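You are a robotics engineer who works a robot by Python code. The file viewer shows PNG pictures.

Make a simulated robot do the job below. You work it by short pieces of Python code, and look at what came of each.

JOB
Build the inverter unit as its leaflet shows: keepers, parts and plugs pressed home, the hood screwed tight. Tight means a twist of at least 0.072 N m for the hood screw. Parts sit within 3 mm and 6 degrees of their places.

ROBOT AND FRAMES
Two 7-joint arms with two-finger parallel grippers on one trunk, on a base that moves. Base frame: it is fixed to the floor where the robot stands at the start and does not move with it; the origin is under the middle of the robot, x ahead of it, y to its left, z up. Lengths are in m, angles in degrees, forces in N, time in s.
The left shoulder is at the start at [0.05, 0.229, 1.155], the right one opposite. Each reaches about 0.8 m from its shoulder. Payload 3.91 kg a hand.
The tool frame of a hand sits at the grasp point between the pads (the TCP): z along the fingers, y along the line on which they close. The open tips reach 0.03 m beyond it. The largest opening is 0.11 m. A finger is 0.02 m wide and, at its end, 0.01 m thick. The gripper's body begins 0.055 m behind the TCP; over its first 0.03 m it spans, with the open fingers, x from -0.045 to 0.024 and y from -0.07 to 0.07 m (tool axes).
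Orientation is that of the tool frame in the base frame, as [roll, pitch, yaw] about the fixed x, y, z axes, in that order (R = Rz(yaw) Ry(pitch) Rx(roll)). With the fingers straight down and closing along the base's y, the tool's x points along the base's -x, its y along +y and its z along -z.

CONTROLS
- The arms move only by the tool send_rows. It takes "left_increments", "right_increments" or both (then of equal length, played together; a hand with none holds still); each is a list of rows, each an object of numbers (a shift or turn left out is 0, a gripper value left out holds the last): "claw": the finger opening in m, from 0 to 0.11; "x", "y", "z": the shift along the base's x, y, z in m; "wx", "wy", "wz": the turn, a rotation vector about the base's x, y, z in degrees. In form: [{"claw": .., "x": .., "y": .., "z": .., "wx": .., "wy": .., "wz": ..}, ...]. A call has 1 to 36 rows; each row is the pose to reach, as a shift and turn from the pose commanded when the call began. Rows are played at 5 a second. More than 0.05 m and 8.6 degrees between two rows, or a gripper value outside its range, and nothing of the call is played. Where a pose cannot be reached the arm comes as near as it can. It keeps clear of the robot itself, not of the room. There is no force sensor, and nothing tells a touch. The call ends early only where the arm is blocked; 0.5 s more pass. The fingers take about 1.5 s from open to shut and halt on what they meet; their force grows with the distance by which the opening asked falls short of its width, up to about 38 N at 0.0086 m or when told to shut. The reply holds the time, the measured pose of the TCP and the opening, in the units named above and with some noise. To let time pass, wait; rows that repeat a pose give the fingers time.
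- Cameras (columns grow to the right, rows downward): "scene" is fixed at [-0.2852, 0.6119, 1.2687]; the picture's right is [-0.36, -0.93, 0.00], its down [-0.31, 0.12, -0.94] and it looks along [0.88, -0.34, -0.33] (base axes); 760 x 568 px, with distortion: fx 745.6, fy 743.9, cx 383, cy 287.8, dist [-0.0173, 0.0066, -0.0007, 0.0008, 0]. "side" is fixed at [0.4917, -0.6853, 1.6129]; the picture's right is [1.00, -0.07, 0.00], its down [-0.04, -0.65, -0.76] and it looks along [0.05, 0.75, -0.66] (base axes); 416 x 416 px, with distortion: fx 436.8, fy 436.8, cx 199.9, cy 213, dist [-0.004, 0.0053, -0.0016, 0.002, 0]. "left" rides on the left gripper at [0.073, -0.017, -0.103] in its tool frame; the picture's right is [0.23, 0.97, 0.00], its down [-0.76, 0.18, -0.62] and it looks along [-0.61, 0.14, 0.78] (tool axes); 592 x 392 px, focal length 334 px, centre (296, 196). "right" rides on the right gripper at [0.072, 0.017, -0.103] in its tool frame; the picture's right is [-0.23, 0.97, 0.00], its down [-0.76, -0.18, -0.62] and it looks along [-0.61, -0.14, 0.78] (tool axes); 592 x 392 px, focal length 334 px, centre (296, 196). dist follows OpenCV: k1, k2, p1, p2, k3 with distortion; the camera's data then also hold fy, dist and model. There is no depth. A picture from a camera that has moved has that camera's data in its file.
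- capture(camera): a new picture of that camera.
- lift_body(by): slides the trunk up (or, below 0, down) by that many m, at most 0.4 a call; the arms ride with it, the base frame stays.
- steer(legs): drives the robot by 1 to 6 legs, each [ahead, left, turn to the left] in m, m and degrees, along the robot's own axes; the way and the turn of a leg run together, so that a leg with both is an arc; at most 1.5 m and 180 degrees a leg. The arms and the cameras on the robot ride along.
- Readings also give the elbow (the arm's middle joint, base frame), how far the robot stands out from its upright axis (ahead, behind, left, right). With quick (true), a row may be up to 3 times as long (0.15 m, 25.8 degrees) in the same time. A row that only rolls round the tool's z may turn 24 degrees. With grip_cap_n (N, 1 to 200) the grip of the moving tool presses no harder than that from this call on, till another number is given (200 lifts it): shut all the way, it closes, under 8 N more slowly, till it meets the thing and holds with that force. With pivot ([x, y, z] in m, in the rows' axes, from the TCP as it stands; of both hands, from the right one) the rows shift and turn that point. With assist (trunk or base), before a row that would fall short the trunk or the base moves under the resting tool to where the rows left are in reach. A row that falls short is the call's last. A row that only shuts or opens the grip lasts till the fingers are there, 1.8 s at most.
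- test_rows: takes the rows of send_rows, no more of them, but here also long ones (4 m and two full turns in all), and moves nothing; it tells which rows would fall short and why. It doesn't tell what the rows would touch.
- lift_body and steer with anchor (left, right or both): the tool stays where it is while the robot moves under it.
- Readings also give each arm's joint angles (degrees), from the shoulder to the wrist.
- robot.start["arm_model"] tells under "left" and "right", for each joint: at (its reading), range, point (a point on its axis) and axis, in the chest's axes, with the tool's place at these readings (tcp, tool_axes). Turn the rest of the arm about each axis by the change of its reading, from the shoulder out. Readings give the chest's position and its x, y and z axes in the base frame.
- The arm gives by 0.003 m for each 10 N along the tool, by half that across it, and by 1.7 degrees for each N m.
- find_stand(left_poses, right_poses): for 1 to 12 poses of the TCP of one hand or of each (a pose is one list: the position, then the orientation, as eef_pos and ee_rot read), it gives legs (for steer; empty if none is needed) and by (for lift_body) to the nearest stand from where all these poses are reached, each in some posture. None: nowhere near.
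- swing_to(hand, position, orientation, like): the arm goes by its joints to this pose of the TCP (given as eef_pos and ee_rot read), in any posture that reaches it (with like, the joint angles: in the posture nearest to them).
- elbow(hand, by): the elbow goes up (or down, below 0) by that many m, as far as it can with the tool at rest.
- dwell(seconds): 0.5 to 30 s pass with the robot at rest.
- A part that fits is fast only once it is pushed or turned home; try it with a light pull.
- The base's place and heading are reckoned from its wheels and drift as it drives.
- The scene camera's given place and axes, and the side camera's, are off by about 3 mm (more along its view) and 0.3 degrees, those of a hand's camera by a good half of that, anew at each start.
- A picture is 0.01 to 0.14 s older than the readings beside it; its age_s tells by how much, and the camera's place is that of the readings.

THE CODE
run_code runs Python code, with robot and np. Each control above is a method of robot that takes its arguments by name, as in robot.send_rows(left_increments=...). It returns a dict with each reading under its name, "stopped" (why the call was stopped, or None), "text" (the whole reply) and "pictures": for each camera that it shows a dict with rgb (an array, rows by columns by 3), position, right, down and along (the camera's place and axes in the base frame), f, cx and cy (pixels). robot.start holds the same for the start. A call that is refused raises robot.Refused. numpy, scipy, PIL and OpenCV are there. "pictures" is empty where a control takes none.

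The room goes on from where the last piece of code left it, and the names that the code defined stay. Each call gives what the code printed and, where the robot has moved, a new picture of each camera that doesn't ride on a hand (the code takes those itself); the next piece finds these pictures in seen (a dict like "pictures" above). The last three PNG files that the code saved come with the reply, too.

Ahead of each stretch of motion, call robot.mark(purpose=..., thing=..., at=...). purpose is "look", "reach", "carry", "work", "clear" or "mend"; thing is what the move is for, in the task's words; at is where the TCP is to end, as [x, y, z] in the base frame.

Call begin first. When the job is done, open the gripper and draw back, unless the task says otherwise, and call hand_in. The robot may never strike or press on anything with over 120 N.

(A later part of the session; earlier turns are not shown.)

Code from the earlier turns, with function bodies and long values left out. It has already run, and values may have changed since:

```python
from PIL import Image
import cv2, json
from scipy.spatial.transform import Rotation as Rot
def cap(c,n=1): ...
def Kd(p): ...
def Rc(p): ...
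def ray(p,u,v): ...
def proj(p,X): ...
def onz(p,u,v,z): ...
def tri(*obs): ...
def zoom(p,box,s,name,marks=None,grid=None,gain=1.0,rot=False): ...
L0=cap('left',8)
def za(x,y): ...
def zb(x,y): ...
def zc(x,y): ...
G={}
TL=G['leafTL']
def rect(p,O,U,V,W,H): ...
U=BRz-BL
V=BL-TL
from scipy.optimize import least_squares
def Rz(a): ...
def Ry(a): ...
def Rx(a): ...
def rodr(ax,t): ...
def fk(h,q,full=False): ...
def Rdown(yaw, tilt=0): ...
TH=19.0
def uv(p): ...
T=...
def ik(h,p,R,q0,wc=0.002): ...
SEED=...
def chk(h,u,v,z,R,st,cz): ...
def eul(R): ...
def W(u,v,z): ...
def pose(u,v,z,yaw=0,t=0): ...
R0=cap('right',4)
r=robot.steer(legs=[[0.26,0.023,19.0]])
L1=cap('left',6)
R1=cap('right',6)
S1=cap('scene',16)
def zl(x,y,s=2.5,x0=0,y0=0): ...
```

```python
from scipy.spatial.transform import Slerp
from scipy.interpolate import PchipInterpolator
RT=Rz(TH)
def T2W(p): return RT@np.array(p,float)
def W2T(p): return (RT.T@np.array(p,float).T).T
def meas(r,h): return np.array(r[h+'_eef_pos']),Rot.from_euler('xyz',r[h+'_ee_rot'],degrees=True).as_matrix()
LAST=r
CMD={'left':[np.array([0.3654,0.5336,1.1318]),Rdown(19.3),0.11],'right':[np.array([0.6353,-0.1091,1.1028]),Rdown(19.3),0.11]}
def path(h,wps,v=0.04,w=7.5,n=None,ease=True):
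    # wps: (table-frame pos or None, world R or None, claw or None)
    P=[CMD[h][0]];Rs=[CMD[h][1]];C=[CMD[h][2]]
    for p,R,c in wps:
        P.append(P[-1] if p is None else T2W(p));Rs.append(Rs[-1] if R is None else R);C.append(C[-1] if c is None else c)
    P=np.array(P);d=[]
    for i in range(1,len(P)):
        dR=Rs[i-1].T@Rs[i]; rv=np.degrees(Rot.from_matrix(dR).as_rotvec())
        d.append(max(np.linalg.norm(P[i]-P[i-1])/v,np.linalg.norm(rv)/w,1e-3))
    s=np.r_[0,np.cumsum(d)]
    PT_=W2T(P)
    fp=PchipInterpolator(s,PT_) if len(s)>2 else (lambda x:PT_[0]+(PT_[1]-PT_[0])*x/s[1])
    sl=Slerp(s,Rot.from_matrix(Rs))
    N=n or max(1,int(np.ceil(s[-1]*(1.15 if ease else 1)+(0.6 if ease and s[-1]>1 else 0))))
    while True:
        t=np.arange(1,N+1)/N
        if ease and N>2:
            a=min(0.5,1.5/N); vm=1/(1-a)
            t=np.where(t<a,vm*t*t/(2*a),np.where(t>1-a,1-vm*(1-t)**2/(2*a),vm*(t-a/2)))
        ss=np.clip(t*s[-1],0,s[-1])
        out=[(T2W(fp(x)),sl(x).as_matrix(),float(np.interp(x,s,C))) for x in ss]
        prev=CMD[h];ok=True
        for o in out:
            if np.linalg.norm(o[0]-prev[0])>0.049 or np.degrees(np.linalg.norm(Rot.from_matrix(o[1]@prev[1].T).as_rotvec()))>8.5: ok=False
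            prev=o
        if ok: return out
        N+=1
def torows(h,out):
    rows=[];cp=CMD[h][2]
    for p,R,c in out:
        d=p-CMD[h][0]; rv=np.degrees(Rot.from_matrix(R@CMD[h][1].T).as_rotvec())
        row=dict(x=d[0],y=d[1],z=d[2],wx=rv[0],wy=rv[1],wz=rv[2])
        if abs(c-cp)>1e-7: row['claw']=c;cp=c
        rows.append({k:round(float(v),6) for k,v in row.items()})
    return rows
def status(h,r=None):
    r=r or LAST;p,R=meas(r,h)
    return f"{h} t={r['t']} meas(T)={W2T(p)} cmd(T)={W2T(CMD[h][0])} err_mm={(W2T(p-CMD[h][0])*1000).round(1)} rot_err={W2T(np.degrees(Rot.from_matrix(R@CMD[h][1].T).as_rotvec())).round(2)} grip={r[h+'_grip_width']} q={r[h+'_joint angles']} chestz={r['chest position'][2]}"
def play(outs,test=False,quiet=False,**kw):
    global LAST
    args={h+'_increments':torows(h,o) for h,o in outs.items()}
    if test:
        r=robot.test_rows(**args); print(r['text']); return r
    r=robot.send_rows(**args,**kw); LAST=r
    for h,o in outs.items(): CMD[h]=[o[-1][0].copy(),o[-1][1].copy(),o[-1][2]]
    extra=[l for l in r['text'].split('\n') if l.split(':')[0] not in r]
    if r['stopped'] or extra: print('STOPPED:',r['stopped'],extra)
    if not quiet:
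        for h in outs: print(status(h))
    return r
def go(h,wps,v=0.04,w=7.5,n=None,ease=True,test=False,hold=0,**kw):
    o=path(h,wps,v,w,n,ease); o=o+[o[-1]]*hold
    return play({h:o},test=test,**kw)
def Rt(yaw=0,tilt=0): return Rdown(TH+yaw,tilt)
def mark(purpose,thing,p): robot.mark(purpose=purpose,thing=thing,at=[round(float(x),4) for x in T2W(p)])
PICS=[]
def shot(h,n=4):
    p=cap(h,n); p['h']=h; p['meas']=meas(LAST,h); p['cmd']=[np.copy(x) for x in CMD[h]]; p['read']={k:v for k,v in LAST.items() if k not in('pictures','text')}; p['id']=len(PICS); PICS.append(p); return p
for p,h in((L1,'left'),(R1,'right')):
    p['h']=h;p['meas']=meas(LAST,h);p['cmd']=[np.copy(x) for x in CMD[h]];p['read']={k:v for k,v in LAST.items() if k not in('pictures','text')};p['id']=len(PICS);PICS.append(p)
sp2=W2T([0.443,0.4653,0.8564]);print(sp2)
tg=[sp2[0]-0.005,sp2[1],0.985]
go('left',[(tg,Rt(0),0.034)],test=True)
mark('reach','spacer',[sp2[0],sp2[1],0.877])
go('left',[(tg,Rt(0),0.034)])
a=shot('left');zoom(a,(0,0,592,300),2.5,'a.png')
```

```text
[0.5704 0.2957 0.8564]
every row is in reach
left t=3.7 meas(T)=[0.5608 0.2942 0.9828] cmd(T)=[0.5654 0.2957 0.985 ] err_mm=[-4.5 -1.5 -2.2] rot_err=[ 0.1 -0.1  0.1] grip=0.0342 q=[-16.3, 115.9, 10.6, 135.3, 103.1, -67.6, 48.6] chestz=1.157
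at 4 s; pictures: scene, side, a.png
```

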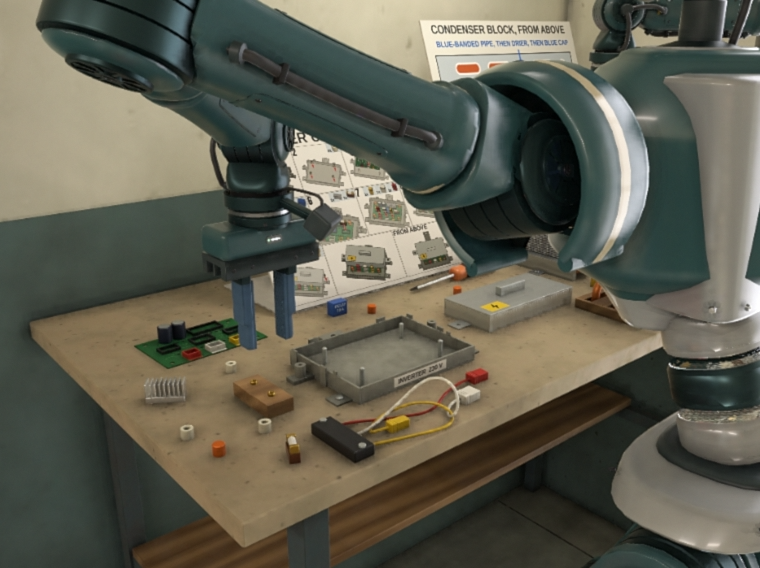

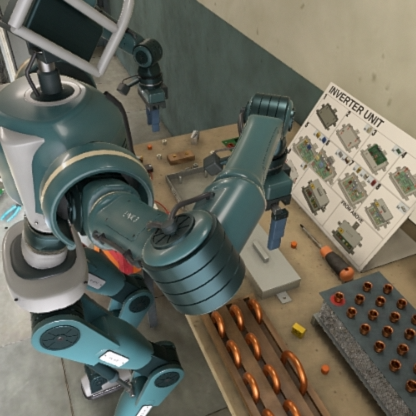

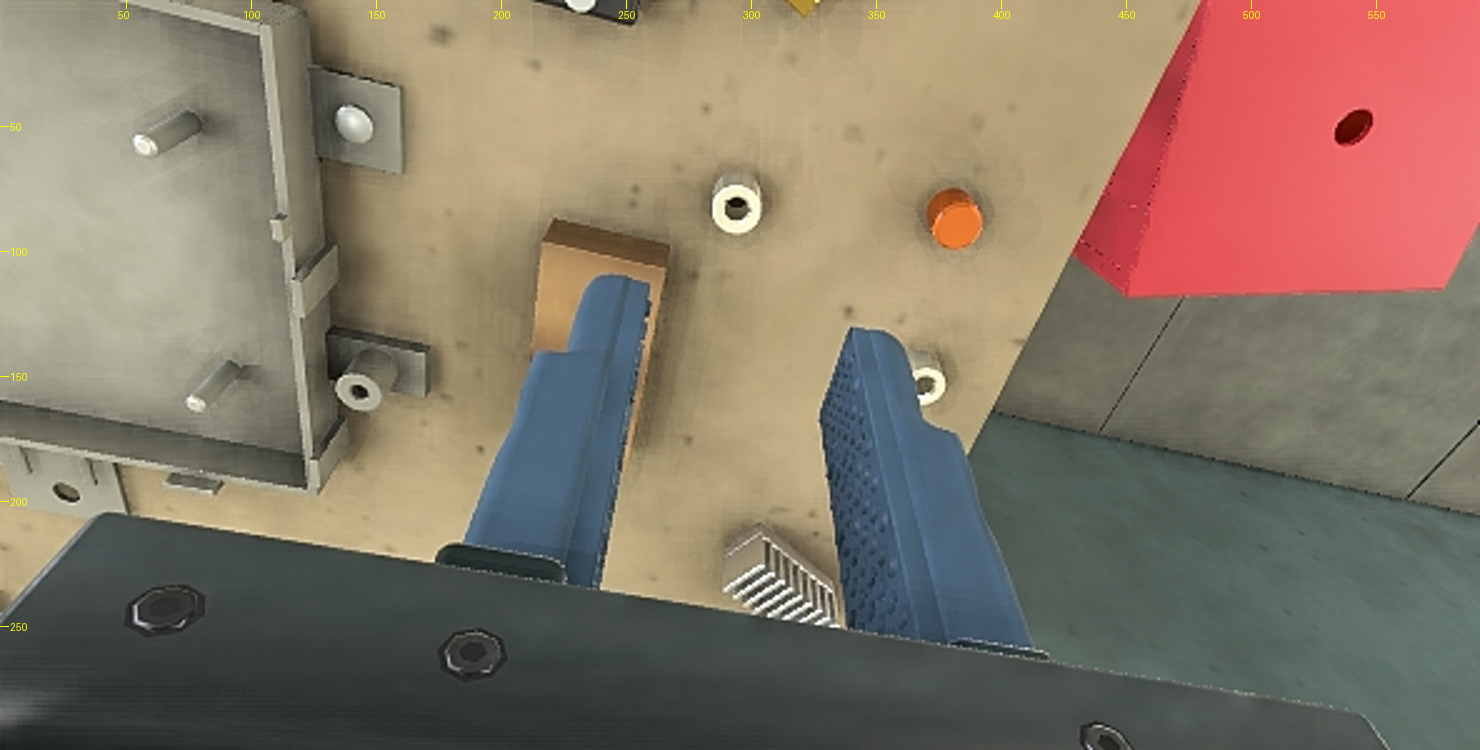

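```python
def fkw(rd,h):
    p,R=fk(h,rd[h+'_joint angles']); C=np.array(rd['chest axes']).T
    return C@p+np.array(rd['chest position']),C@R
for p in PICS:
    h=p['h'];pm,Rm=p['meas']; pf,Rf=fkw(p['read'],h)
    print(h,'cam in tool',Rm.T@(p['position']-pm),'fk-meas',(W2T(pf-pm)*1000).round(1),'camaxes',(Rm.T@Rc(p)).T.ravel().round(4))
for h,p in(('left',L0),('right',R0)):
    pm,Rm=meas(robot.start,h); print(h,Rm.T@(p['position']-pm),(Rm.T@Rc(p)).T.ravel().round(4))
print(LAST['text'])
print(seen['scene'].keys())
r=robot.capture(camera='left');print(r['text'])
```

```text
left cam in tool [ 0.0725 -0.0166 -0.1042] fk-meas [-0.3  1.2  2.8] camaxes [ 0.2268  0.9739  0.0008 -0.762   0.178  -0.6227 -0.6066  0.1406  0.7825]
right cam in tool [ 0.0725  0.0172 -0.1052] fk-meas [-0.5  1.1  2.5] camaxes [-0.2278  0.9737 -0.0001 -0.7625 -0.1785 -0.6218 -0.6055 -0.1416  0.7832]
left cam in tool [ 0.0706 -0.0166 -0.103 ] fk-meas [1.  0.5 2. ] camaxes [ 0.2279  0.9737  0.0001 -0.7616  0.1784 -0.623  -0.6066  0.1419  0.7822]
left [ 0.0709 -0.0174 -0.1029] [ 0.2265  0.974  -0.0011 -0.7604  0.1762 -0.6251 -0.6086  0.1424  0.7806]
right [ 0.0721  0.0172 -0.1047] [-0.2284  0.9736  0.0001 -0.763  -0.1789 -0.6212 -0.6047 -0.1419  0.7837]
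t: 3.7
left_eef_pos: [0.4345, 0.4608, 0.9828]
left_ee_rot: [179.9, 0.1, -160.9]
left_grip_width: 0.0342
left_joint angles: [-16.3, 115.9, 10.6, 135.3, 103.1, -67.6, 48.6]
left_elbow: [0.183, 0.5808, 1.283]
right_eef_pos: [0.6355, -0.109, 1.1027]
right_ee_rot: [-179.9, 0.1, -160.7]
right_grip_width: 0.1099
right_joint angles: [-12.7, 113.5, 34.2, 129.1, -59.7, 90.2, -131.2]
right_elbow: [0.5081, -0.3833, 1.284]
left joints allow a turn about the tool's z of: [220.0, -140.0]
trunk travel left (down, up): [-0.375, 0.128]
robot x, y, heading: [0.2461, 0.0695, 19.3]
stands out: [0.355, 0.295, 0.58, 0.581]
chest position: [0.2482, 0.0683, 1.157]
chest axes: [[0.9435, 0.3313, 0.0], [-0.3313, 0.9435, -0.0001], [0.0, 0.0, 1.0]]
dict_keys(['position', 'right', 'down', 'along', 'f', 'cx', 'cy', 'fy', 'dist', 'model', 'age_s', 'rgb'])
taken
at 4 s; pictures: none, as the robot has not moved
```

```python
from scipy.ndimage import map_coordinates, gaussian_filter
def projT(p,X): return np.atleast_2d(proj(p,(RT@np.atleast_2d(X).T).T))
def onzT(p,u,v,z): return W2T(onz(p,u,v,z))
def triT(*obs):
    X,e=tri(*obs); return W2T(X),e
def circ(c,r,n=40,a0=0,a1=360):
    t=np.radians(np.linspace(a0,a1,n,endpoint=(a1-a0)<360)); return np.c_[c[0]+r*np.cos(t),c[1]+r*np.sin(t),np.full(n,c[2])]
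def chan(p,w=(0.3,0.5,0.2)): return p['rgb'].astype(float)@np.array(w,float)
def edges(img,uv,nrm,pol,rad=3,sig=0.6):
    g=gaussian_filter(img,sig); s=np.arange(-rad,rad+0.01,0.1)
    X=uv[:,None,:]+s[None,:,None]*nrm[:,None,:]
    val=map_coordinates(g,[X[...,1],X[...,0]],order=3,mode='nearest')
    d=np.gradient(val,s,axis=1); pol=np.broadcast_to(np.array(pol,float).reshape(-1,1),(len(uv),1))
    d=np.where(pol==0,np.abs(d),d*pol)
    k=d.argmax(1); st=d[np.arange(len(k)),k]; st=np.where((k==0)|(k==len(s)-1),0,st)
    return uv+s[k][:,None]*nrm,st
def fitcirc(p,px,z,r,pol,w=(0.3,0.5,0.2),a0=0,a1=360,rad=2.5,fixr=False):
    # pol: sign of brightness change going outward
    c=onzT(p,*px,z); img=chan(p,w)
    for it in range(3):
        uvp=projT(p,circ(c,r,40,a0,a1)); out=projT(p,circ(c,r*1.05,40,a0,a1))-uvp
        tg=projT(p,circ(c,r,40,a0+1,a1+1))-uvp; nr=np.c_[tg[:,1],-tg[:,0]]; nr/=np.linalg.norm(nr,axis=1)[:,None]; nr*=np.sign((nr*out).sum(1))[:,None]
        e,st=edges(img,uvp,nr,pol,rad if it==0 else 1.5); ok=st>0.3*np.median(st)
        E=np.array([onzT(p,*x,z) for x in e[ok]])
        s=least_squares(lambda x:(np.hypot(E[:,0]-x[0],E[:,1]-x[1])-(r if fixr else x[2]))*1000,[c[0],c[1],r],loss='soft_l1',f_scale=0.15)
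        c=np.array([s.x[0],s.x[1],z]); r=r if fixr else s.x[2]
    return projT(p,c)[0],c,r,float(np.sqrt(np.mean(s.fun**2)))
a=PICS[2]
o={}
for n,p,px,z,r,pol in [('sp2',L1,zl(512,132),.856,.0025,1),('sp2',a,zl(736,208),.856,.0025,1),('sp2o',L1,zl(512,132),.856,.006,-1),('sp2o',a,zl(736,208),.856,.006,-1),('boss',L1,zl(272,259),.866,.002,1),('boss',a,zl(359,391),.866,.002,1),('bosso',L1,zl(272,259),.866,.0055,-1),('bosso',a,zl(359,391),.866,.0055,-1)]:
    f=fitcirc(p,px,z,r,pol,w=(0,0.3,0.7)); print(n,f); o.setdefault(n,[]).append((p,*f[0]))
for n in o: print(n,triT(*o[n]))
zoom(a,(30,20,190,180),7,'a.png');zoom(a,(220,50,410,200),7,'b.png')
```

```text
sp2 (array([204.3706,  52.3811]), array([0.5706, 0.2957, 0.856 ]), np.float64(0.0033372769829040005), 0.16878594071654196)
sp2 (array([294.1491,  83.0984]), array([0.5715, 0.2955, 0.856 ]), np.float64(0.0033088473535066447), 0.13877452857317715)
sp2o (array([204.1006,  52.3474]), array([0.5706, 0.2954, 0.856 ]), np.float64(0.0068995426536137446), 0.15652301134787192)
sp2o (array([294.1053,  83.3827]), array([0.5717, 0.2955, 0.856 ]), np.float64(0.00682448366219877), 0.16662839212433256)
boss (array([108.8417, 103.3607]), array([0.6501, 0.1935, 0.866 ]), np.float64(0.0025489388480746337), 0.1917338884149051)
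boss (array([143.2511, 156.3017]), array([0.6498, 0.1946, 0.866 ]), np.float64(0.0025066589030693425), 0.17856963246891397)
bosso (array([108.5131, 103.2338]), array([0.65  , 0.1932, 0.866 ]), np.float64(0.006854133042515969), 0.13079616804195573)
bosso (array([142.9378, 156.5032]), array([0.6501, 0.1944, 0.866 ]), np.float64(0.00670940885609853), 0.12361816666574399)
sp2 (array([0.5712, 0.2956, 0.8556]), [0.5, 0.5])
sp2o (array([0.5709, 0.2955, 0.8568]), [0.5, 0.5])
boss (array([0.6483, 0.1952, 0.8686]), [0.5, 0.5])
bosso (array([0.6474, 0.1955, 0.8701]), [0.4, 0.4])
at 4 s; pictures: a.png, b.png
```

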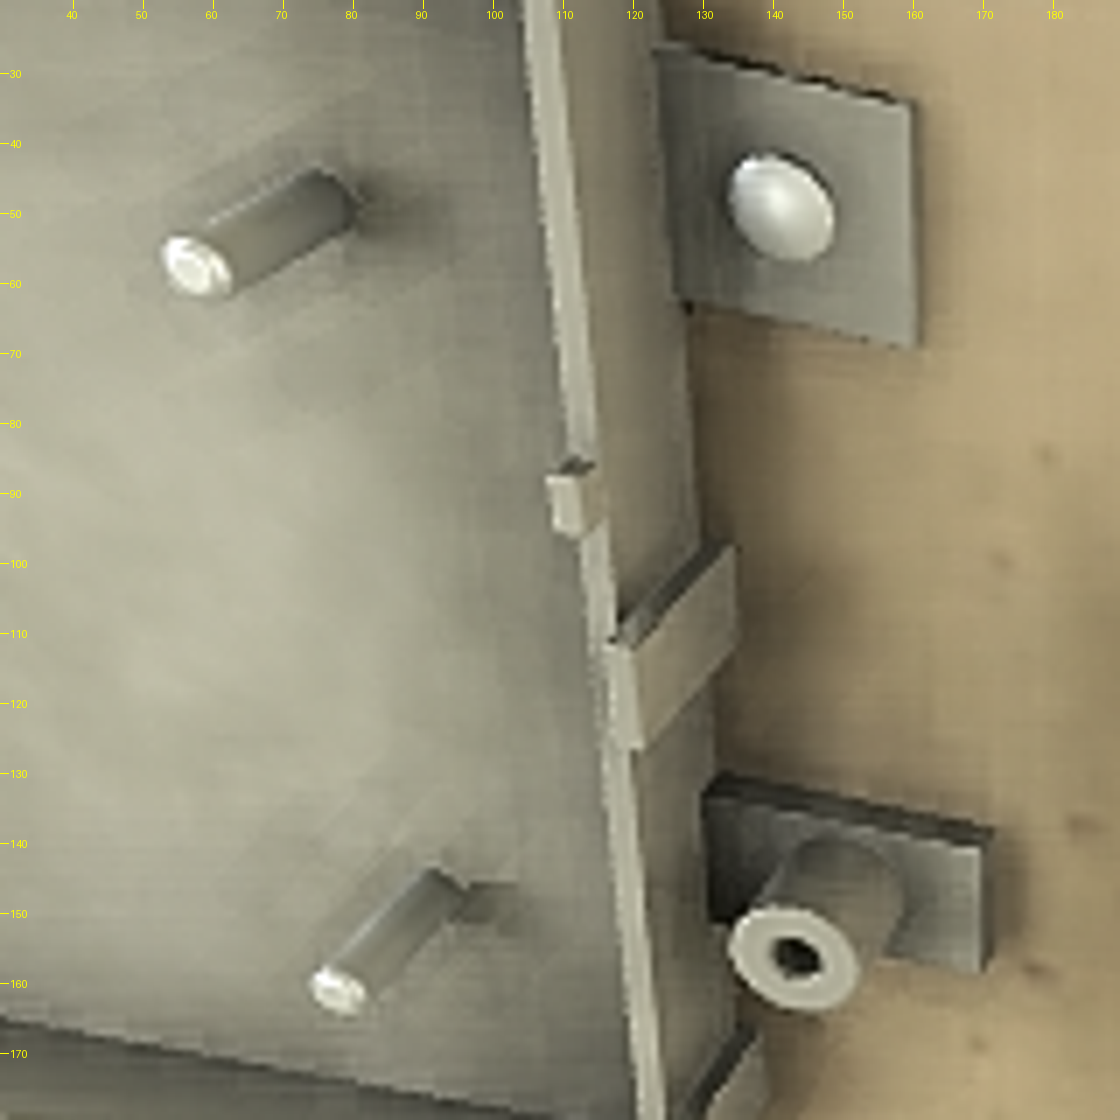

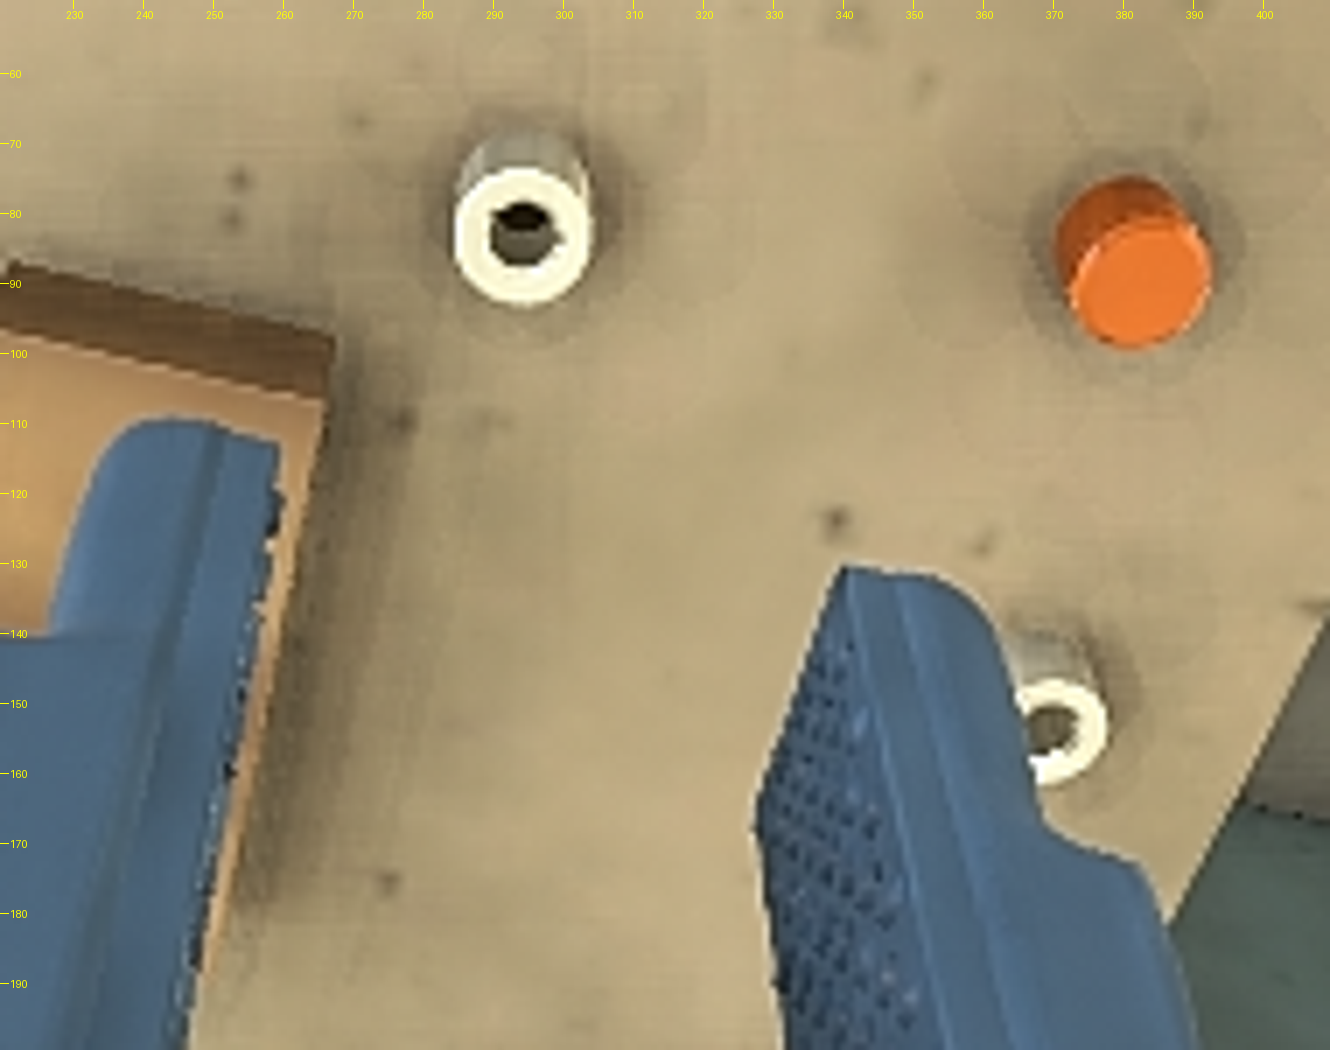

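```python
def orth(M):
    U_,S_,Vt=np.linalg.svd(M); return U_@Vt
MNT={'left':[np.array([0.0715,-0.017,-0.1033]),orth(np.array([[0.2272,0.9738,0],[-0.7615,0.1777,-0.6234],[-0.607,0.1416,0.782]]).T)],
     'right':[np.array([0.0720,0.017,-0.1040]),orth(np.array([[-0.2275,0.9738,0],[-0.762,-0.178,-0.6225],[-0.606,-0.1416,0.7828]]).T)]}
def toolcam(h):
    c,R=MNT[h]; return dict(position=c,right=R[:,0],down=R[:,1],along=R[:,2],f=333.8,cx=295.5,cy=195.5)
tc=toolcam('left')
for g in(0.0342,0.1101):
    print(proj(tc,[[0.01,-g/2,0.03],[-0.01,-g/2,0.03],[0.01,g/2,0.03],[-0.01,g/2,0.03]]))
for px in[(259.5,112.5),(340,130.5),(327.3,166)]: print(onz(tc,*px,0.03))
zoom(L1,(140,80,200,150),12,'a.png');zoom(L1,(385,135,445,205),12,'b.png')
X=np.hstack([np.array(Image.open('a.png')),np.array(Image.open('b.png'))]);Image.fromarray(X).save('c.png')
import os;os.remove('a.png');os.remove('b.png')
```

```text
[[262.324  109.958 ]
 [255.075  149.7926]
 [339.3616 126.6438]
 [326.4347 163.9837]]
[[170.4251  90.0534]
 [170.4358 132.9606]
 [419.0913 143.9127]
 [400.6828 178.7492]]
[ 0.0086 -0.0181  0.03  ]
[0.0083 0.0179 0.03  ]
[-0.011   0.0178  0.03  ]
at 4 s; pictures: c.png
```

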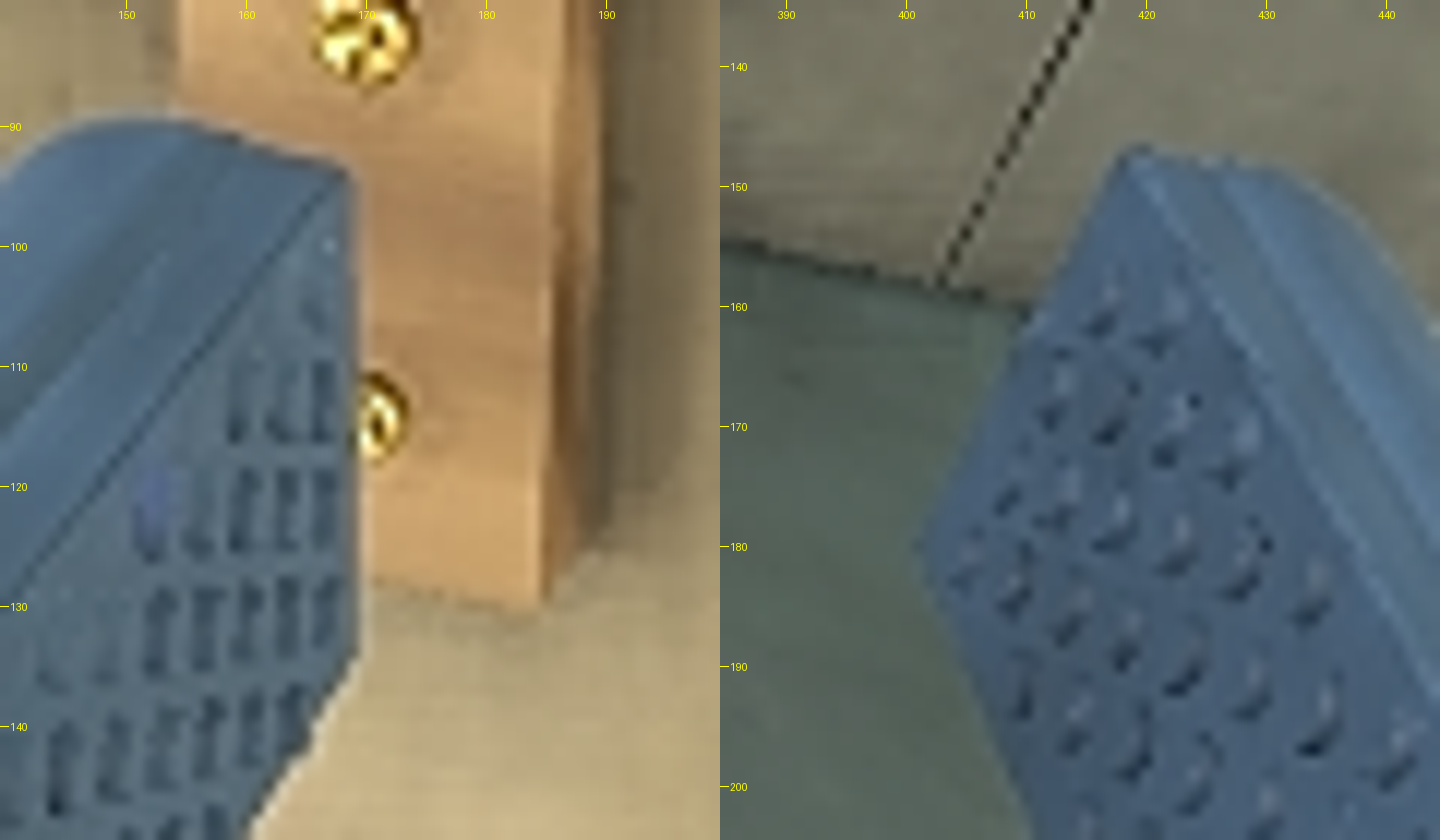

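```python
import scipy.sparse as sps, scipy.sparse.linalg as spl
from scipy.ndimage import maximum_filter, binary_erosion
from scipy.spatial import cKDTree
MNT0={h:[MNT[h][0].copy(),MNT[h][1].copy()] for h in MNT}
ZT=[0.844]; PTS={}; OBS=[]; SPK=[]; TIPOBS={'left':[],'right':[]}; TIP=np.array([0.0007,0.0098,0.03])
def setcam(p,C,R): p['position']=C; p['right'],p['down'],p['along']=R[:,0],R[:,1],R[:,2]
def prep(p):
    if 'tool' in p: return
    h=p['h']; p['orig']=(np.array(p['position']),Rc(p)); p['cx']=295.5;p['cy']=195.5
    R2=p['orig'][1]@MNT0[h][1].T; p2=p['orig'][0]-R2@MNT0[h][0]
    pm,Rm=p['meas']; p['tool']=((pm+p2)/2,orth(Rm+R2))
    setcam(p,p['tool'][0]+p['tool'][1]@MNT[h][0],p['tool'][1]@MNT[h][1])
def toolpose(p):
    h=p['h']; R=Rc(p)@MNT[h][1].T; return W2T(p['position']-R@MNT[h][0]),R
def ortho(p,u0,u1,v0,v1,z,res=0.0004,interp=cv2.INTER_CUBIC):
    # picture rows: u falling (far at top); columns: v falling (left at left)
    us=np.arange(u1,u0,-res);vs=np.arange(v1,v0,-res);VV,UU=np.meshgrid(vs,us)
    X=np.stack([UU,VV,np.full_like(UU,z)],-1)@RT.T
    Y=(X-p['position'])@Rc(p); zz=np.maximum(Y[...,2],1e-3)
    if 'dist' in p:
        m=proj(p,X.reshape(-1,3)).reshape(X.shape[0],X.shape[1],2);mx,my=m[...,0],m[...,1]
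    else: mx=p['f']*Y[...,0]/zz+p['cx'];my=p['f']*Y[...,1]/zz+p['cy']
    return cv2.remap(p['rgb'],mx.astype(np.float32),my.astype(np.float32),interp),us,vs
def specks(p,thr=0.012):
    C=W2T(p['position']);H=C[2]-ZT[0]
    if H>0.45: return np.zeros((0,2))
    im,us,vs=ortho(p,max(0.44,C[0]-1.6*H),min(1.08,C[0]+1.6*H),max(-0.7,C[1]-1.6*H),min(0.395,C[1]+1.6*H),ZT[0],0.0004)
    f=gaussian_filter(im.astype(float),(1,1,0))+1; rg=f[...,0]/f[...,1]; gb=f[...,1]/f[...,2]
    m=(rg>1.06)&(rg<1.26)&(gb>1.2)&(gb<1.55)&(f[...,1]>55)
    m=cv2.erode(m.astype(np.uint8),cv2.getStructuringElement(cv2.MORPH_ELLIPSE,(27,27)))>0
    g=np.log(f.sum(2)); d=gaussian_filter(g,6)-gaussian_filter(g,2.7)
    pk=(d==maximum_filter(d,13))&(d>thr)&m; out=[]
    for y,x in zip(*np.nonzero(pk)):
        if min(y,x)<3 or y>=d.shape[0]-3 or x>=d.shape[1]-3: continue
        Hs=np.array([[d[y+2,x]-2*d[y,x]+d[y-2,x],(d[y+2,x+2]-d[y+2,x-2]-d[y-2,x+2]+d[y-2,x-2])/4],[0,d[y,x+2]-2*d[y,x]+d[y,x-2]]])/4;Hs[1,0]=Hs[0,1]
        ev=np.linalg.eigvalsh(Hs)
        if ev[1]>=0 or ev[0]/ev[1]>5: continue
        o=-np.linalg.solve(Hs,np.array([d[y+1,x]-d[y-1,x],d[y,x+1]-d[y,x-1]])/2)
        out.append([us[0]-(y+o[0])*0.0004,vs[0]-(x+o[1])*0.0004])
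    return np.array(out).reshape(-1,2)
def addspecks(p,tol=0.0012,search=0.004):
    global OBS
    OBS=[o for o in OBS if not(o[0]==p['id'] and o[1][0]=='#')]
    s=specks(p); names=[k for k in PTS if k[0]=='#']; sh=np.zeros(2);nm=0
    if len(s)==0: return 0,0,sh
    px=projT(p,np.c_[s,np.full(len(s),ZT[0])])
    idx=[None]*len(s)
    if names:
        M=np.array([PTS[k][:2] for k in names]);D=(M[None]-s[:,None]).reshape(-1,2);D=D[np.linalg.norm(D,axis=1)<search]
        if len(D)>=3:
            cnt=(np.linalg.norm(D[None]-D[:,None],axis=2)<0.0008).sum(1); b=D[cnt.argmax()]
            if cnt.max()>=3: sh=D[np.linalg.norm(D-b,axis=1)<0.0008].mean(0)
        dd,ii=cKDTree(M).query(s+sh)
        for j in range(len(s)):
            if dd[j]<tol: idx[j]=names[ii[j]];nm+=1
            elif dd[j]<0.003: idx[j]='skip'
    for j in range(len(s)):
        if idx[j]=='skip': continue
        if idx[j] is None: idx[j]='#%d'%len(PTS); PTS[idx[j]]=np.r_[s[j]+sh,ZT[0]]
        OBS.append((p['id'],idx[j],px[j],0.35))
    return len(s),nm,(sh*1000).round(1)
def addobs(p,name,px,sig=0.3,z=None):
    global OBS
    OBS=[o for o in OBS if not(o[0]==p['id'] and o[1]==name)]
    if name not in PTS: PTS[name]=onzT(p,*px,z)
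    OBS.append((p['id'],name,np.array(px,float),sig))
def skew(v): return np.array([[0,-v[2],v[1]],[v[2],0,-v[0]],[-v[1],v[0],0]])
def pj(C,R,X):
    Y=R.T@(X-C);f=333.8;A=np.array([[f/Y[2],0,-f*Y[0]/Y[2]**2],[0,f/Y[2],-f*Y[1]/Y[2]**2]])@R.T
    return np.array([f*Y[0]/Y[2]+295.5,f*Y[1]/Y[2]+195.5]),A,A@skew(X-C)
def rv(R): return Rot.from_matrix(R).as_rotvec()
def ex(v): return Rot.from_rotvec(v).as_matrix()
def BA(iters=4,verbose=True):
    global TIP
    from collections import Counter
    cnt=Counter(o[1] for o in OBS); obs=[o for o in OBS if cnt[o[1]]>=2]
    names=sorted({o[1] for o in obs}); mi={'left':0,'right':6}; zi=12; ti=13; n=16
    ci={}
    for p in PICS: ci[p['id']]=n;n+=6
    pi={}
    for k in names: pi[k]=n;n+=3
    for it in range(iters):
        I=[];Jc=[];Vv=[];res=[]
        def add(r,blocks,w=1.0):
            r0=len(res);res.extend(np.atleast_1d(r)*w)
            for c0,B in blocks:
                B=np.atleast_2d(B)*w
                for a in range(B.shape[0]):
                    I.extend([r0+a]*B.shape[1]);Jc.extend(range(c0,c0+B.shape[1]));Vv.extend(B[a])
        E=np.eye(3);RC={}
        for h in mi:
            add(MNT[h][0]-MNT0[h][0],[(mi[h],E)],1/0.002); add(rv(MNT[h][1]@MNT0[h][1].T),[(mi[h]+3,E)],1/np.radians(0.2))
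            for g,sx,sy,px in TIPOBS[h]:
                X=np.array([sx*TIP[1],sy*(g/2+TIP[0]),TIP[2]]);u,A,B=pj(MNT[h][0],MNT[h][1],X)
                add(u-px,[(mi[h],-A),(mi[h]+3,B),(ti,A@np.array([[0,sx,0],[sy,0,0],[0,0,1.]]))],1/0.6)
        add((TIP-[0.0007,0.0098,0.03])/[0.001,0.001,0.0005],[(ti,np.diag(1/np.array([0.001,0.001,0.0005])))])
        add(ZT[0]-0.844,[(zi,[[1.]])],1/0.01)
        for p in PICS:
            h=p['h'];pt,Rm=p['tool'];c=ci[p['id']];RC[p['id']]=Rc(p)
            add(p['position']-pt-Rm@MNT[h][0],[(c,E),(mi[h],-Rm)],1/p.get('st',0.0005))
            add(rv(RC[p['id']]@(Rm@MNT[h][1]).T),[(c+3,E),(mi[h]+3,-Rm)],1/np.radians(p.get('sr',0.07)))
        for k in names:
            if k[0]=='#': add(PTS[k][2]-ZT[0],[(pi[k]+2,[[1.]]),(zi,[[-1.]])],1/0.00003)
            else: add(np.zeros(3),[(pi[k],E)],1/0.05)
        er=[]
        for i,k,px,sg in obs:
            p=PICS[i];u,A,B=pj(p['position'],RC[i],RT@PTS[k]);e=np.linalg.norm(u-px);er.append(e)
            add(u-px,[(ci[i],-A),(ci[i]+3,B),(pi[k],A@RT)],1/sg/np.sqrt(1+(e/(2*sg))**2*(it>0)))
        Jm=sps.csr_matrix((Vv,(I,Jc)),shape=(len(res),n));dx=-spl.spsolve((Jm.T@Jm).tocsc(),Jm.T@np.array(res))
        for h in mi: MNT[h]=[MNT[h][0]+dx[mi[h]:mi[h]+3],ex(dx[mi[h]+3:mi[h]+6])@MNT[h][1]]
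        ZT[0]+=dx[zi];TIP=TIP+dx[ti:ti+3]
        for p in PICS: c=ci[p['id']];setcam(p,p['position']+dx[c:c+3],ex(dx[c+3:c+6])@RC[p['id']])
        for k in names: PTS[k]=PTS[k]+dx[pi[k]:pi[k]+3]
    for i,k,px,sg in OBS:
        if cnt[k]==1: PTS[k]=onzT(PICS[i],*px,ZT[0] if k[0]=='#' else PTS[k][2])
    if verbose:
        print('BA obs',len(obs),'median px',np.round(np.median(er),2) if er else None,'ZT',round(ZT[0],4),'TIP',TIP,*[(h,((MNT[h][0]-MNT0[h][0])*1000).round(1),np.degrees(rv(MNT[h][1]@MNT0[h][1].T)).round(2)) for h in mi])
for p in PICS: prep(p)
TIPOBS['left']=[(0.1101,1,-1,(168.7,93.7)),(0.1101,-1,-1,(169.3,134.3)),(0.1101,1,1,(418.7,146.5)),(0.1101,-1,1,(400.7,180.5)),(0.0342,1,-1,(259.5,112.5)),(0.0342,1,1,(340,130.5)),(0.0342,-1,1,(327.3,166))]
for p in PICS: print(addspecks(p))
for nme in('sp2','boss'):
    for p,x,y in o[nme+'o']: addobs(p,{'boss':'bossL'}.get(nme,nme),(x,y),z=0.86)
BA();print({k:v for k,v in PTS.items() if k[0]!='#'})
for p in PICS: print((toolpose(p)[0]-W2T(p['tool'][0]))*1000)
zoom(PICS[2],(0,0,592,300),2.5,'a.png',marks=[x[2] for x in OBS if x[0]==2])
```

```text
(119, 0, array([0., 0.]))
(98, 0, array([0., 0.]))
(66, 27, array([-0.2,  0.3]))
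BA obs 58 median px 0.07 ZT 0.8405 TIP [0.001  0.0098 0.03  ] ('left', array([ 1.8, -0.2, -0.8]), array([-0.08, -0.04, -0.  ])) ('right', array([0., 0., 0.]), array([0., 0., 0.]))
{'sp2': array([0.5714, 0.2959, 0.8527]), 'bossL': array([0.6517, 0.1926, 0.8625])}
[ 0.1101  0.2186 -0.0751]
[0. 0. 0.]
[-0.0963 -0.1898  0.0984]
at 4 s; pictures: a.png
```

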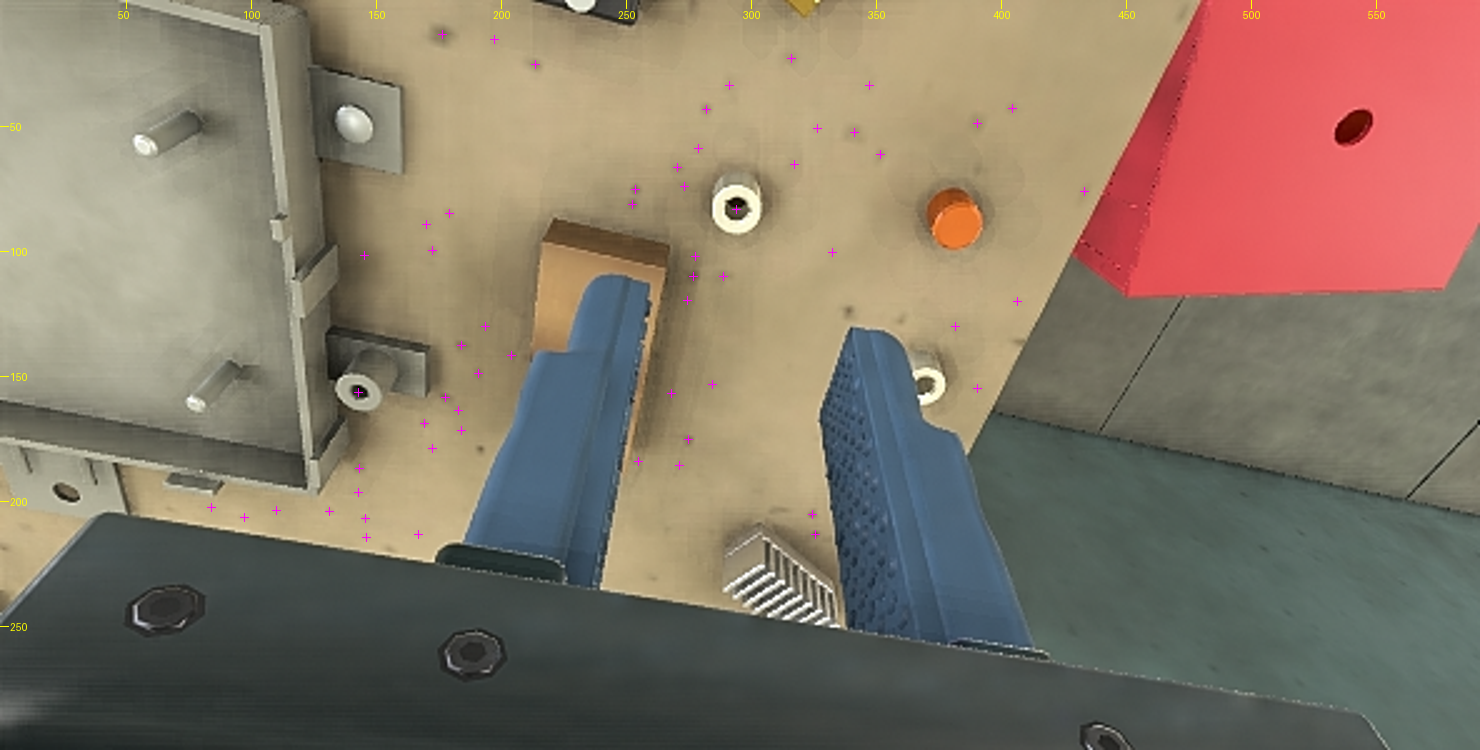

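```python
def look(h,n=4,sync=True,ba=True,verbose=False):
    p=shot(h,n);prep(p);s=addspecks(p)
    if ba: BA(3,verbose)
    tp,R=toolpose(p)
    print(f"pic {p['id']} {h} specks {s} tool(T) {tp} -cmd {((tp-W2T(CMD[h][0]))*1000).round(1)} rot-cmd {W2T(np.degrees(rv(R@CMD[h][1].T))).round(2)} ZT {ZT[0]:.4f}")
    if sync: CMD[h][0]=T2W(tp)
    return p
CMD['left'][0]=T2W(toolpose(PICS[2])[0])
s=PTS['sp2']
go('left',[([s[0],s[1],0.897],Rt(0),0.026)])
a=look('left',verbose=True)
f=fitcirc(a,projT(a,s)[0],s[2],.0068,-1,w=(0,0.3,0.7));print(f)
addobs(a,'sp2',f[0]);BA();print(PTS['sp2'],toolpose(a)[0])
zoom(a,(0,0,592,300),2.5,'a.png')
```

```text
left t=5.0 meas(T)=[0.5738 0.2977 0.9002] cmd(T)=[0.5714 0.2959 0.897 ] err_mm=[2.4 1.8 3.2] rot_err=[ 0.1 -0.1  0.1] grip=0.0269 q=[-37.6, 119.3, 12.6, 131.1, 89.9, -53.7, 53.9] chestz=1.157
BA obs 90 median px 0.1 ZT 0.8408 TIP [0.001  0.0098 0.03  ] ('left', array([ 1.9, -0.2, -0.8]), array([-0.07, -0.07, -0.  ])) ('right', array([0., 0., 0.]), array([0., 0., 0.]))
pic 3 left specks (51, 26, array([-0.3,  0. ])) tool(T) [0.573  0.2978 0.8998] -cmd [1.6 1.8 2.8] rot-cmd [ 0.03 -0.15  0.16] ZT 0.8408
(array([292.1218, 121.8097]), array([0.5725, 0.296 , 0.8527]), np.float64(0.006596499747254875), 0.33738413310919135)
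BA obs 91 median px 0.11 ZT 0.8408 TIP [0.001  0.0098 0.03  ] ('left', array([ 1.9, -0.2, -0.8]), array([-0.06, -0.07,  0.  ])) ('right', array([0., 0., 0.]), array([0., 0., 0.]))
[0.5711 0.2958 0.8551] [0.573  0.2978 0.8998]
at 5 s; pictures: scene, side, a.png
```

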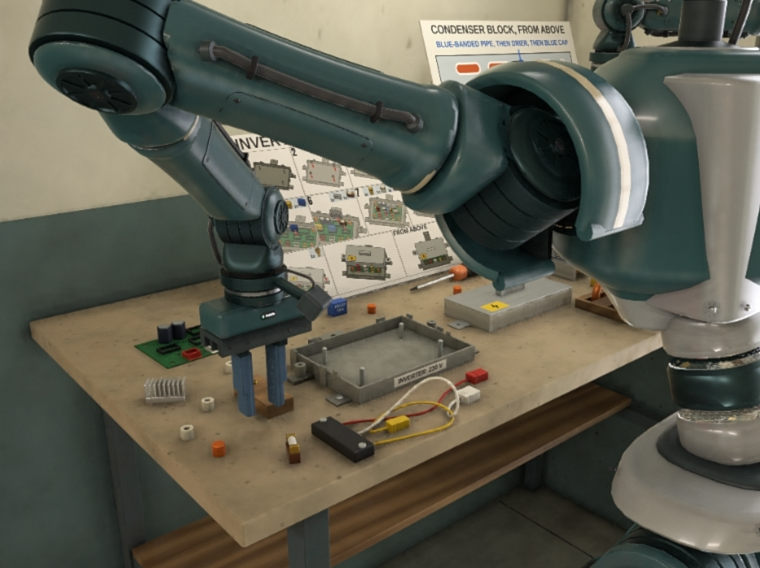

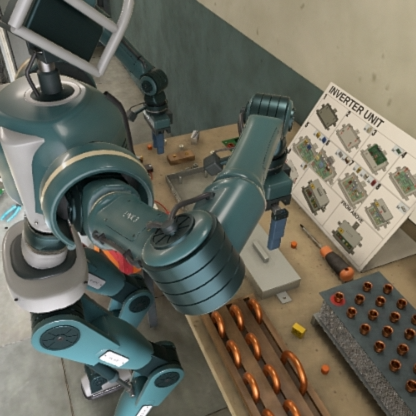

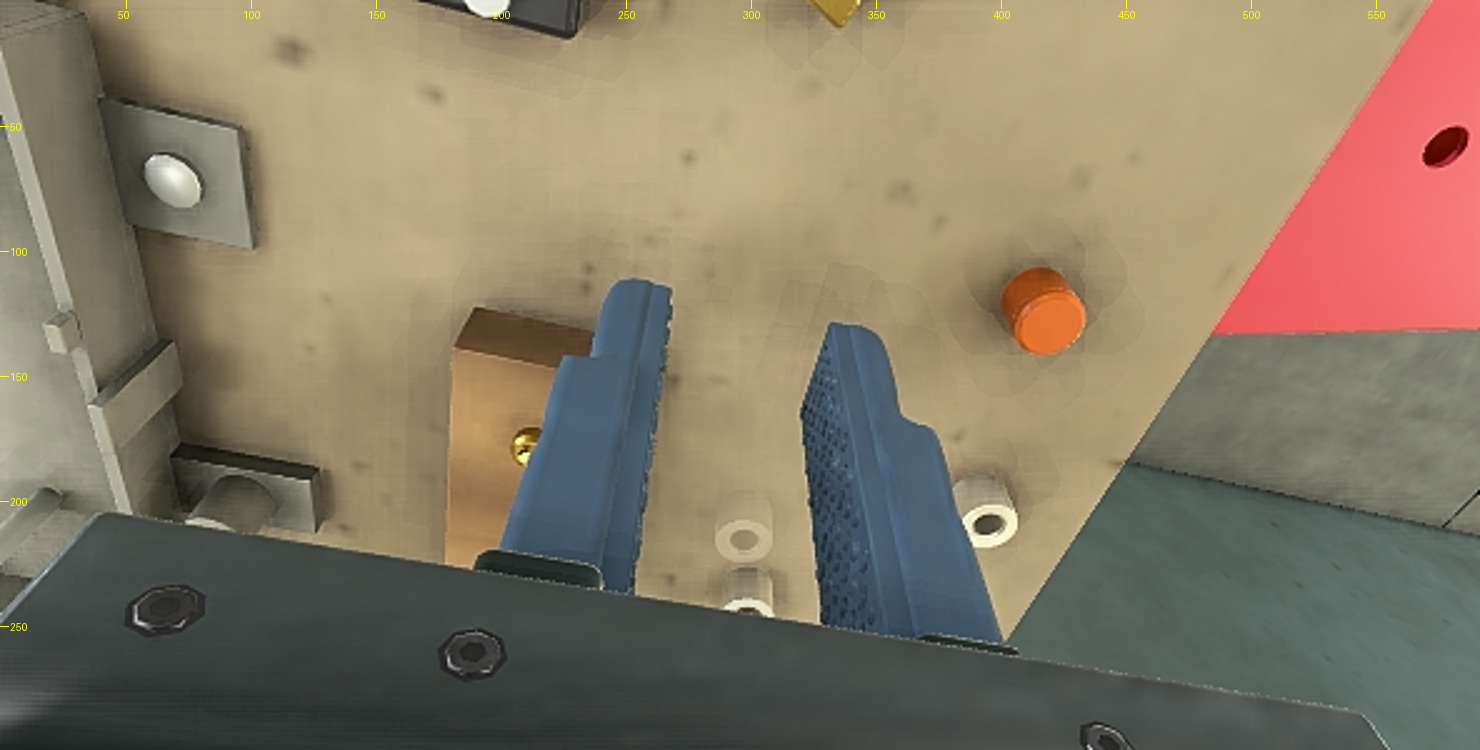

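```python
OBS=[x for x in OBS if not(x[0]==3 and x[1]=='sp2')]
b=cap('left',1); print(b['position'],a['orig'][0],b['age_s'],a['age_s'])
print(LAST['text'])
Sx=cap('scene',4); Dx=cap('side',4)
zoom(Sx,(130,330,330,480),6,'a.png'); zoom(b,(200,100,420,270),5,'b.png')
```

```text
[0.3819 0.4283 1.0026] [0.3819 0.4283 1.0026] 0.017 0.017
t: 5.0
left_eef_pos: [0.4456, 0.4683, 0.9002]
left_ee_rot: [179.9, 0.1, -160.9]
left_grip_width: 0.0269
left_joint angles: [-37.6, 119.3, 12.6, 131.1, 89.9, -53.7, 53.9]
left_elbow: [0.2364, 0.5915, 1.2623]
right_eef_pos: [0.6356, -0.109, 1.1027]
right_ee_rot: [-179.9, 0.1, -160.7]
right_grip_width: 0.1099
right_joint angles: [-12.7, 113.5, 34.2, 129.1, -59.7, 90.2, -131.2]
right_elbow: [0.5081, -0.3833, 1.284]
left joints allow a turn about the tool's z of: [220.0, -120.0]
trunk travel left (down, up): [-0.375, 0.128]
robot x, y, heading: [0.2461, 0.0695, 19.3]
stands out: [0.368, 0.295, 0.572, 0.581]
chest position: [0.2482, 0.0683, 1.157]
chest axes: [[0.9435, 0.3312, 0.0], [-0.3312, 0.9435, 0.0], [0.0, 0.0, 1.0]]
at 5 s; pictures: a.png, b.png
```

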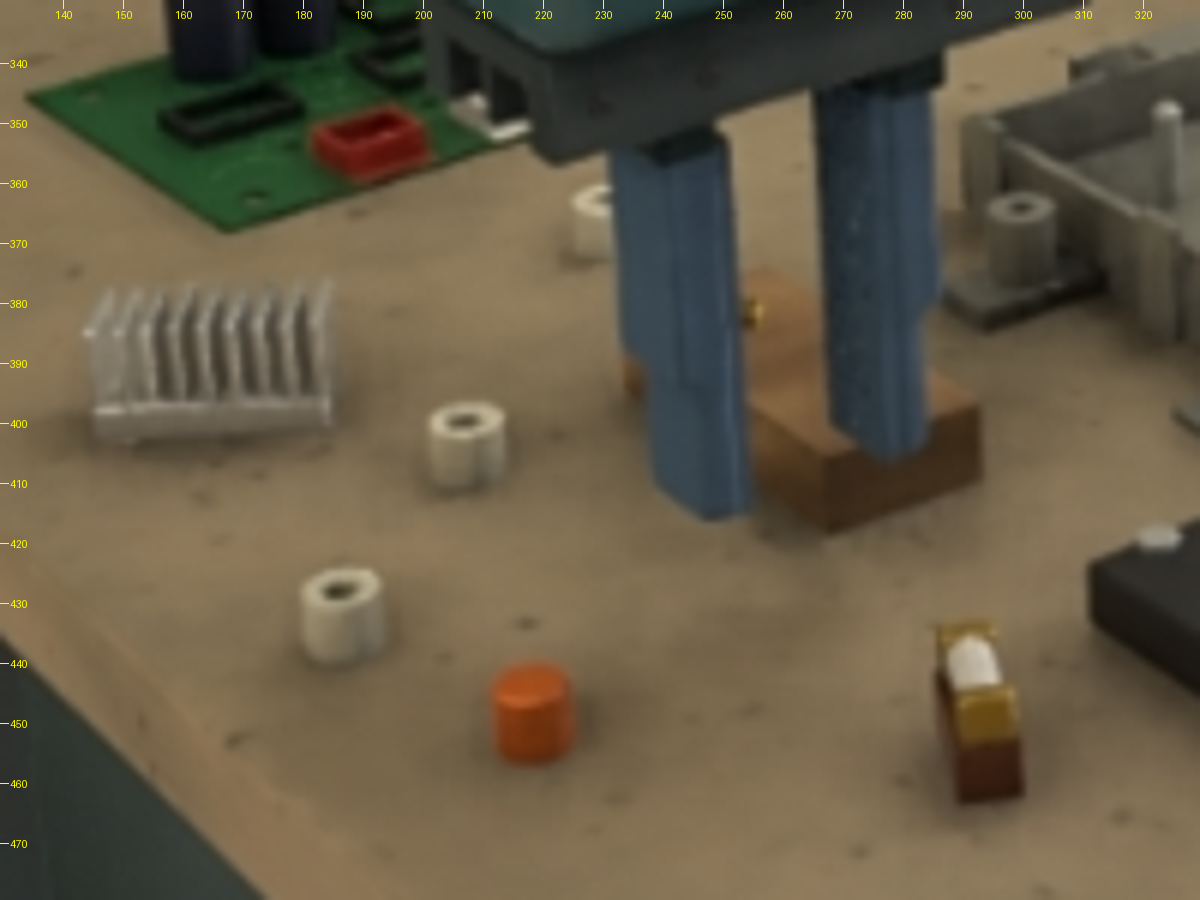

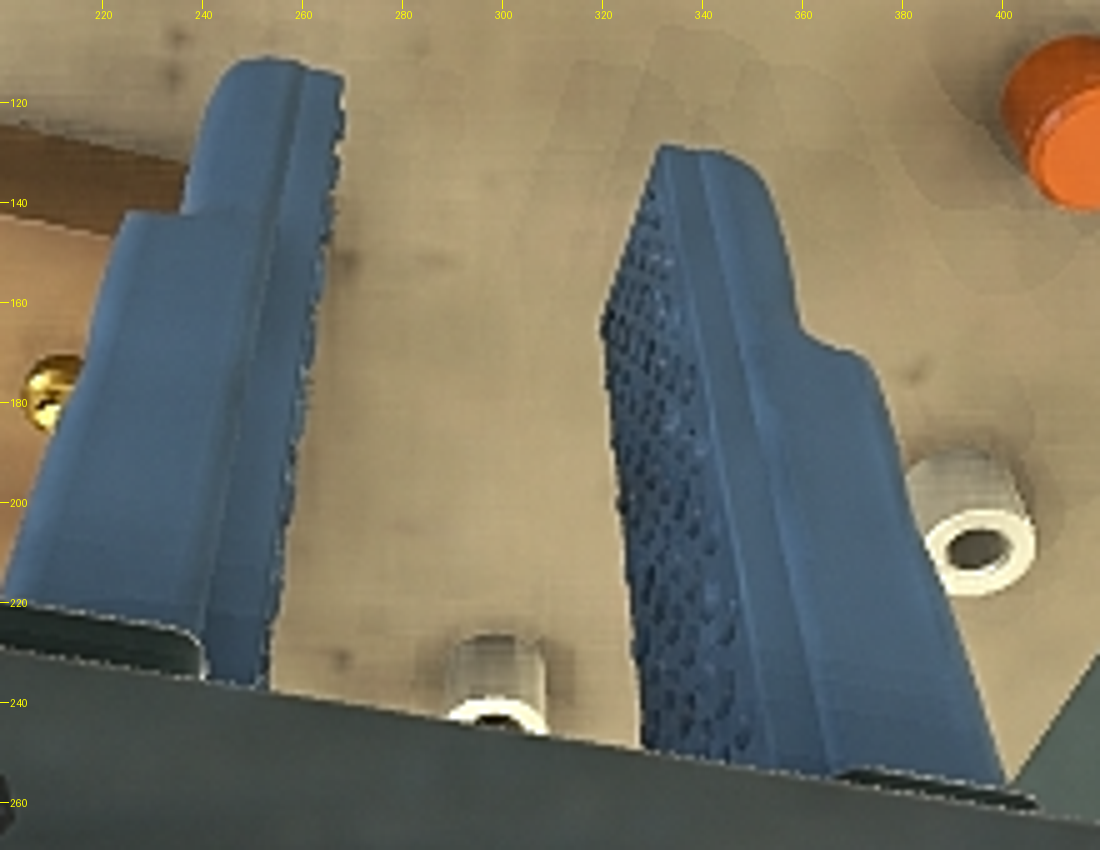

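```python
a['rgb']=cap('left',4)['rgb']; addspecks(a)
OBS=[x for x in OBS if x[1]!='sp2'];BA()
s=onzT(a,298.5,244.5,0.853);print(s,onzT(Sx,207.2,399.5,0.8564))
for n,px,z in [('blockFL_top',(236,147),.862),('blockFR_top',(181,138),.862)]: print(n,onzT(a,*px,z))
print(onzT(PICS[2],267,97.5,ZT[0]),onzT(L1,*zl(464,325),.862))
mark('mend','spacer that slid away',[s[0],s[1],0.875])
go('left',[([0.61,0.312,0.908],None,None),([s[0],s[1],0.897],Rt(0),0.026)],v=0.03)
a=look('left',verbose=True)
zoom(a,(0,0,592,300),2.5,'a.png')
```

```text
BA obs 86 median px 0.1 ZT 0.8408 TIP [0.001  0.0098 0.03  ] ('left', array([ 1.9, -0.2, -0.8]), array([-0.07, -0.06, -0.01])) ('right', array([0., 0., 0.]), array([0., 0., 0.]))
[0.6569 0.3197 0.853 ] [0.6589 0.3239 0.8564]
blockFL_top [0.5872 0.2714 0.862 ]
blockFR_top [0.5883 0.2452 0.862 ]
[0.5912 0.2793 0.8408] [0.6661 0.2808 0.862 ]
left t=7.2 meas(T)=[0.6567 0.3193 0.8954] cmd(T)=[0.6569 0.3197 0.897 ] err_mm=[-0.1 -0.4 -1.6] rot_err=[ 0.  -0.1  0.2] grip=0.0269 q=[-49.3, 126.3, 22.4, 111.9, 102.5, -52.4, 39.8] chestz=1.157
BA obs 119 median px 0.12 ZT 0.8404 TIP [0.001  0.0098 0.03  ] ('left', array([ 1.9, -0.2, -0.8]), array([-0.05, -0.07,  0.01])) ('right', array([0., 0., 0.]), array([0., 0., 0.]))
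pic 4 left specks (35, 19, array([-0.5,  0.1])) tool(T) [0.6572 0.3199 0.8962] -cmd [ 0.3  0.2 -0.8] rot-cmd [ 0.   -0.06  0.19] ZT 0.8404
at 7 s; pictures: scene, side, a.png
```

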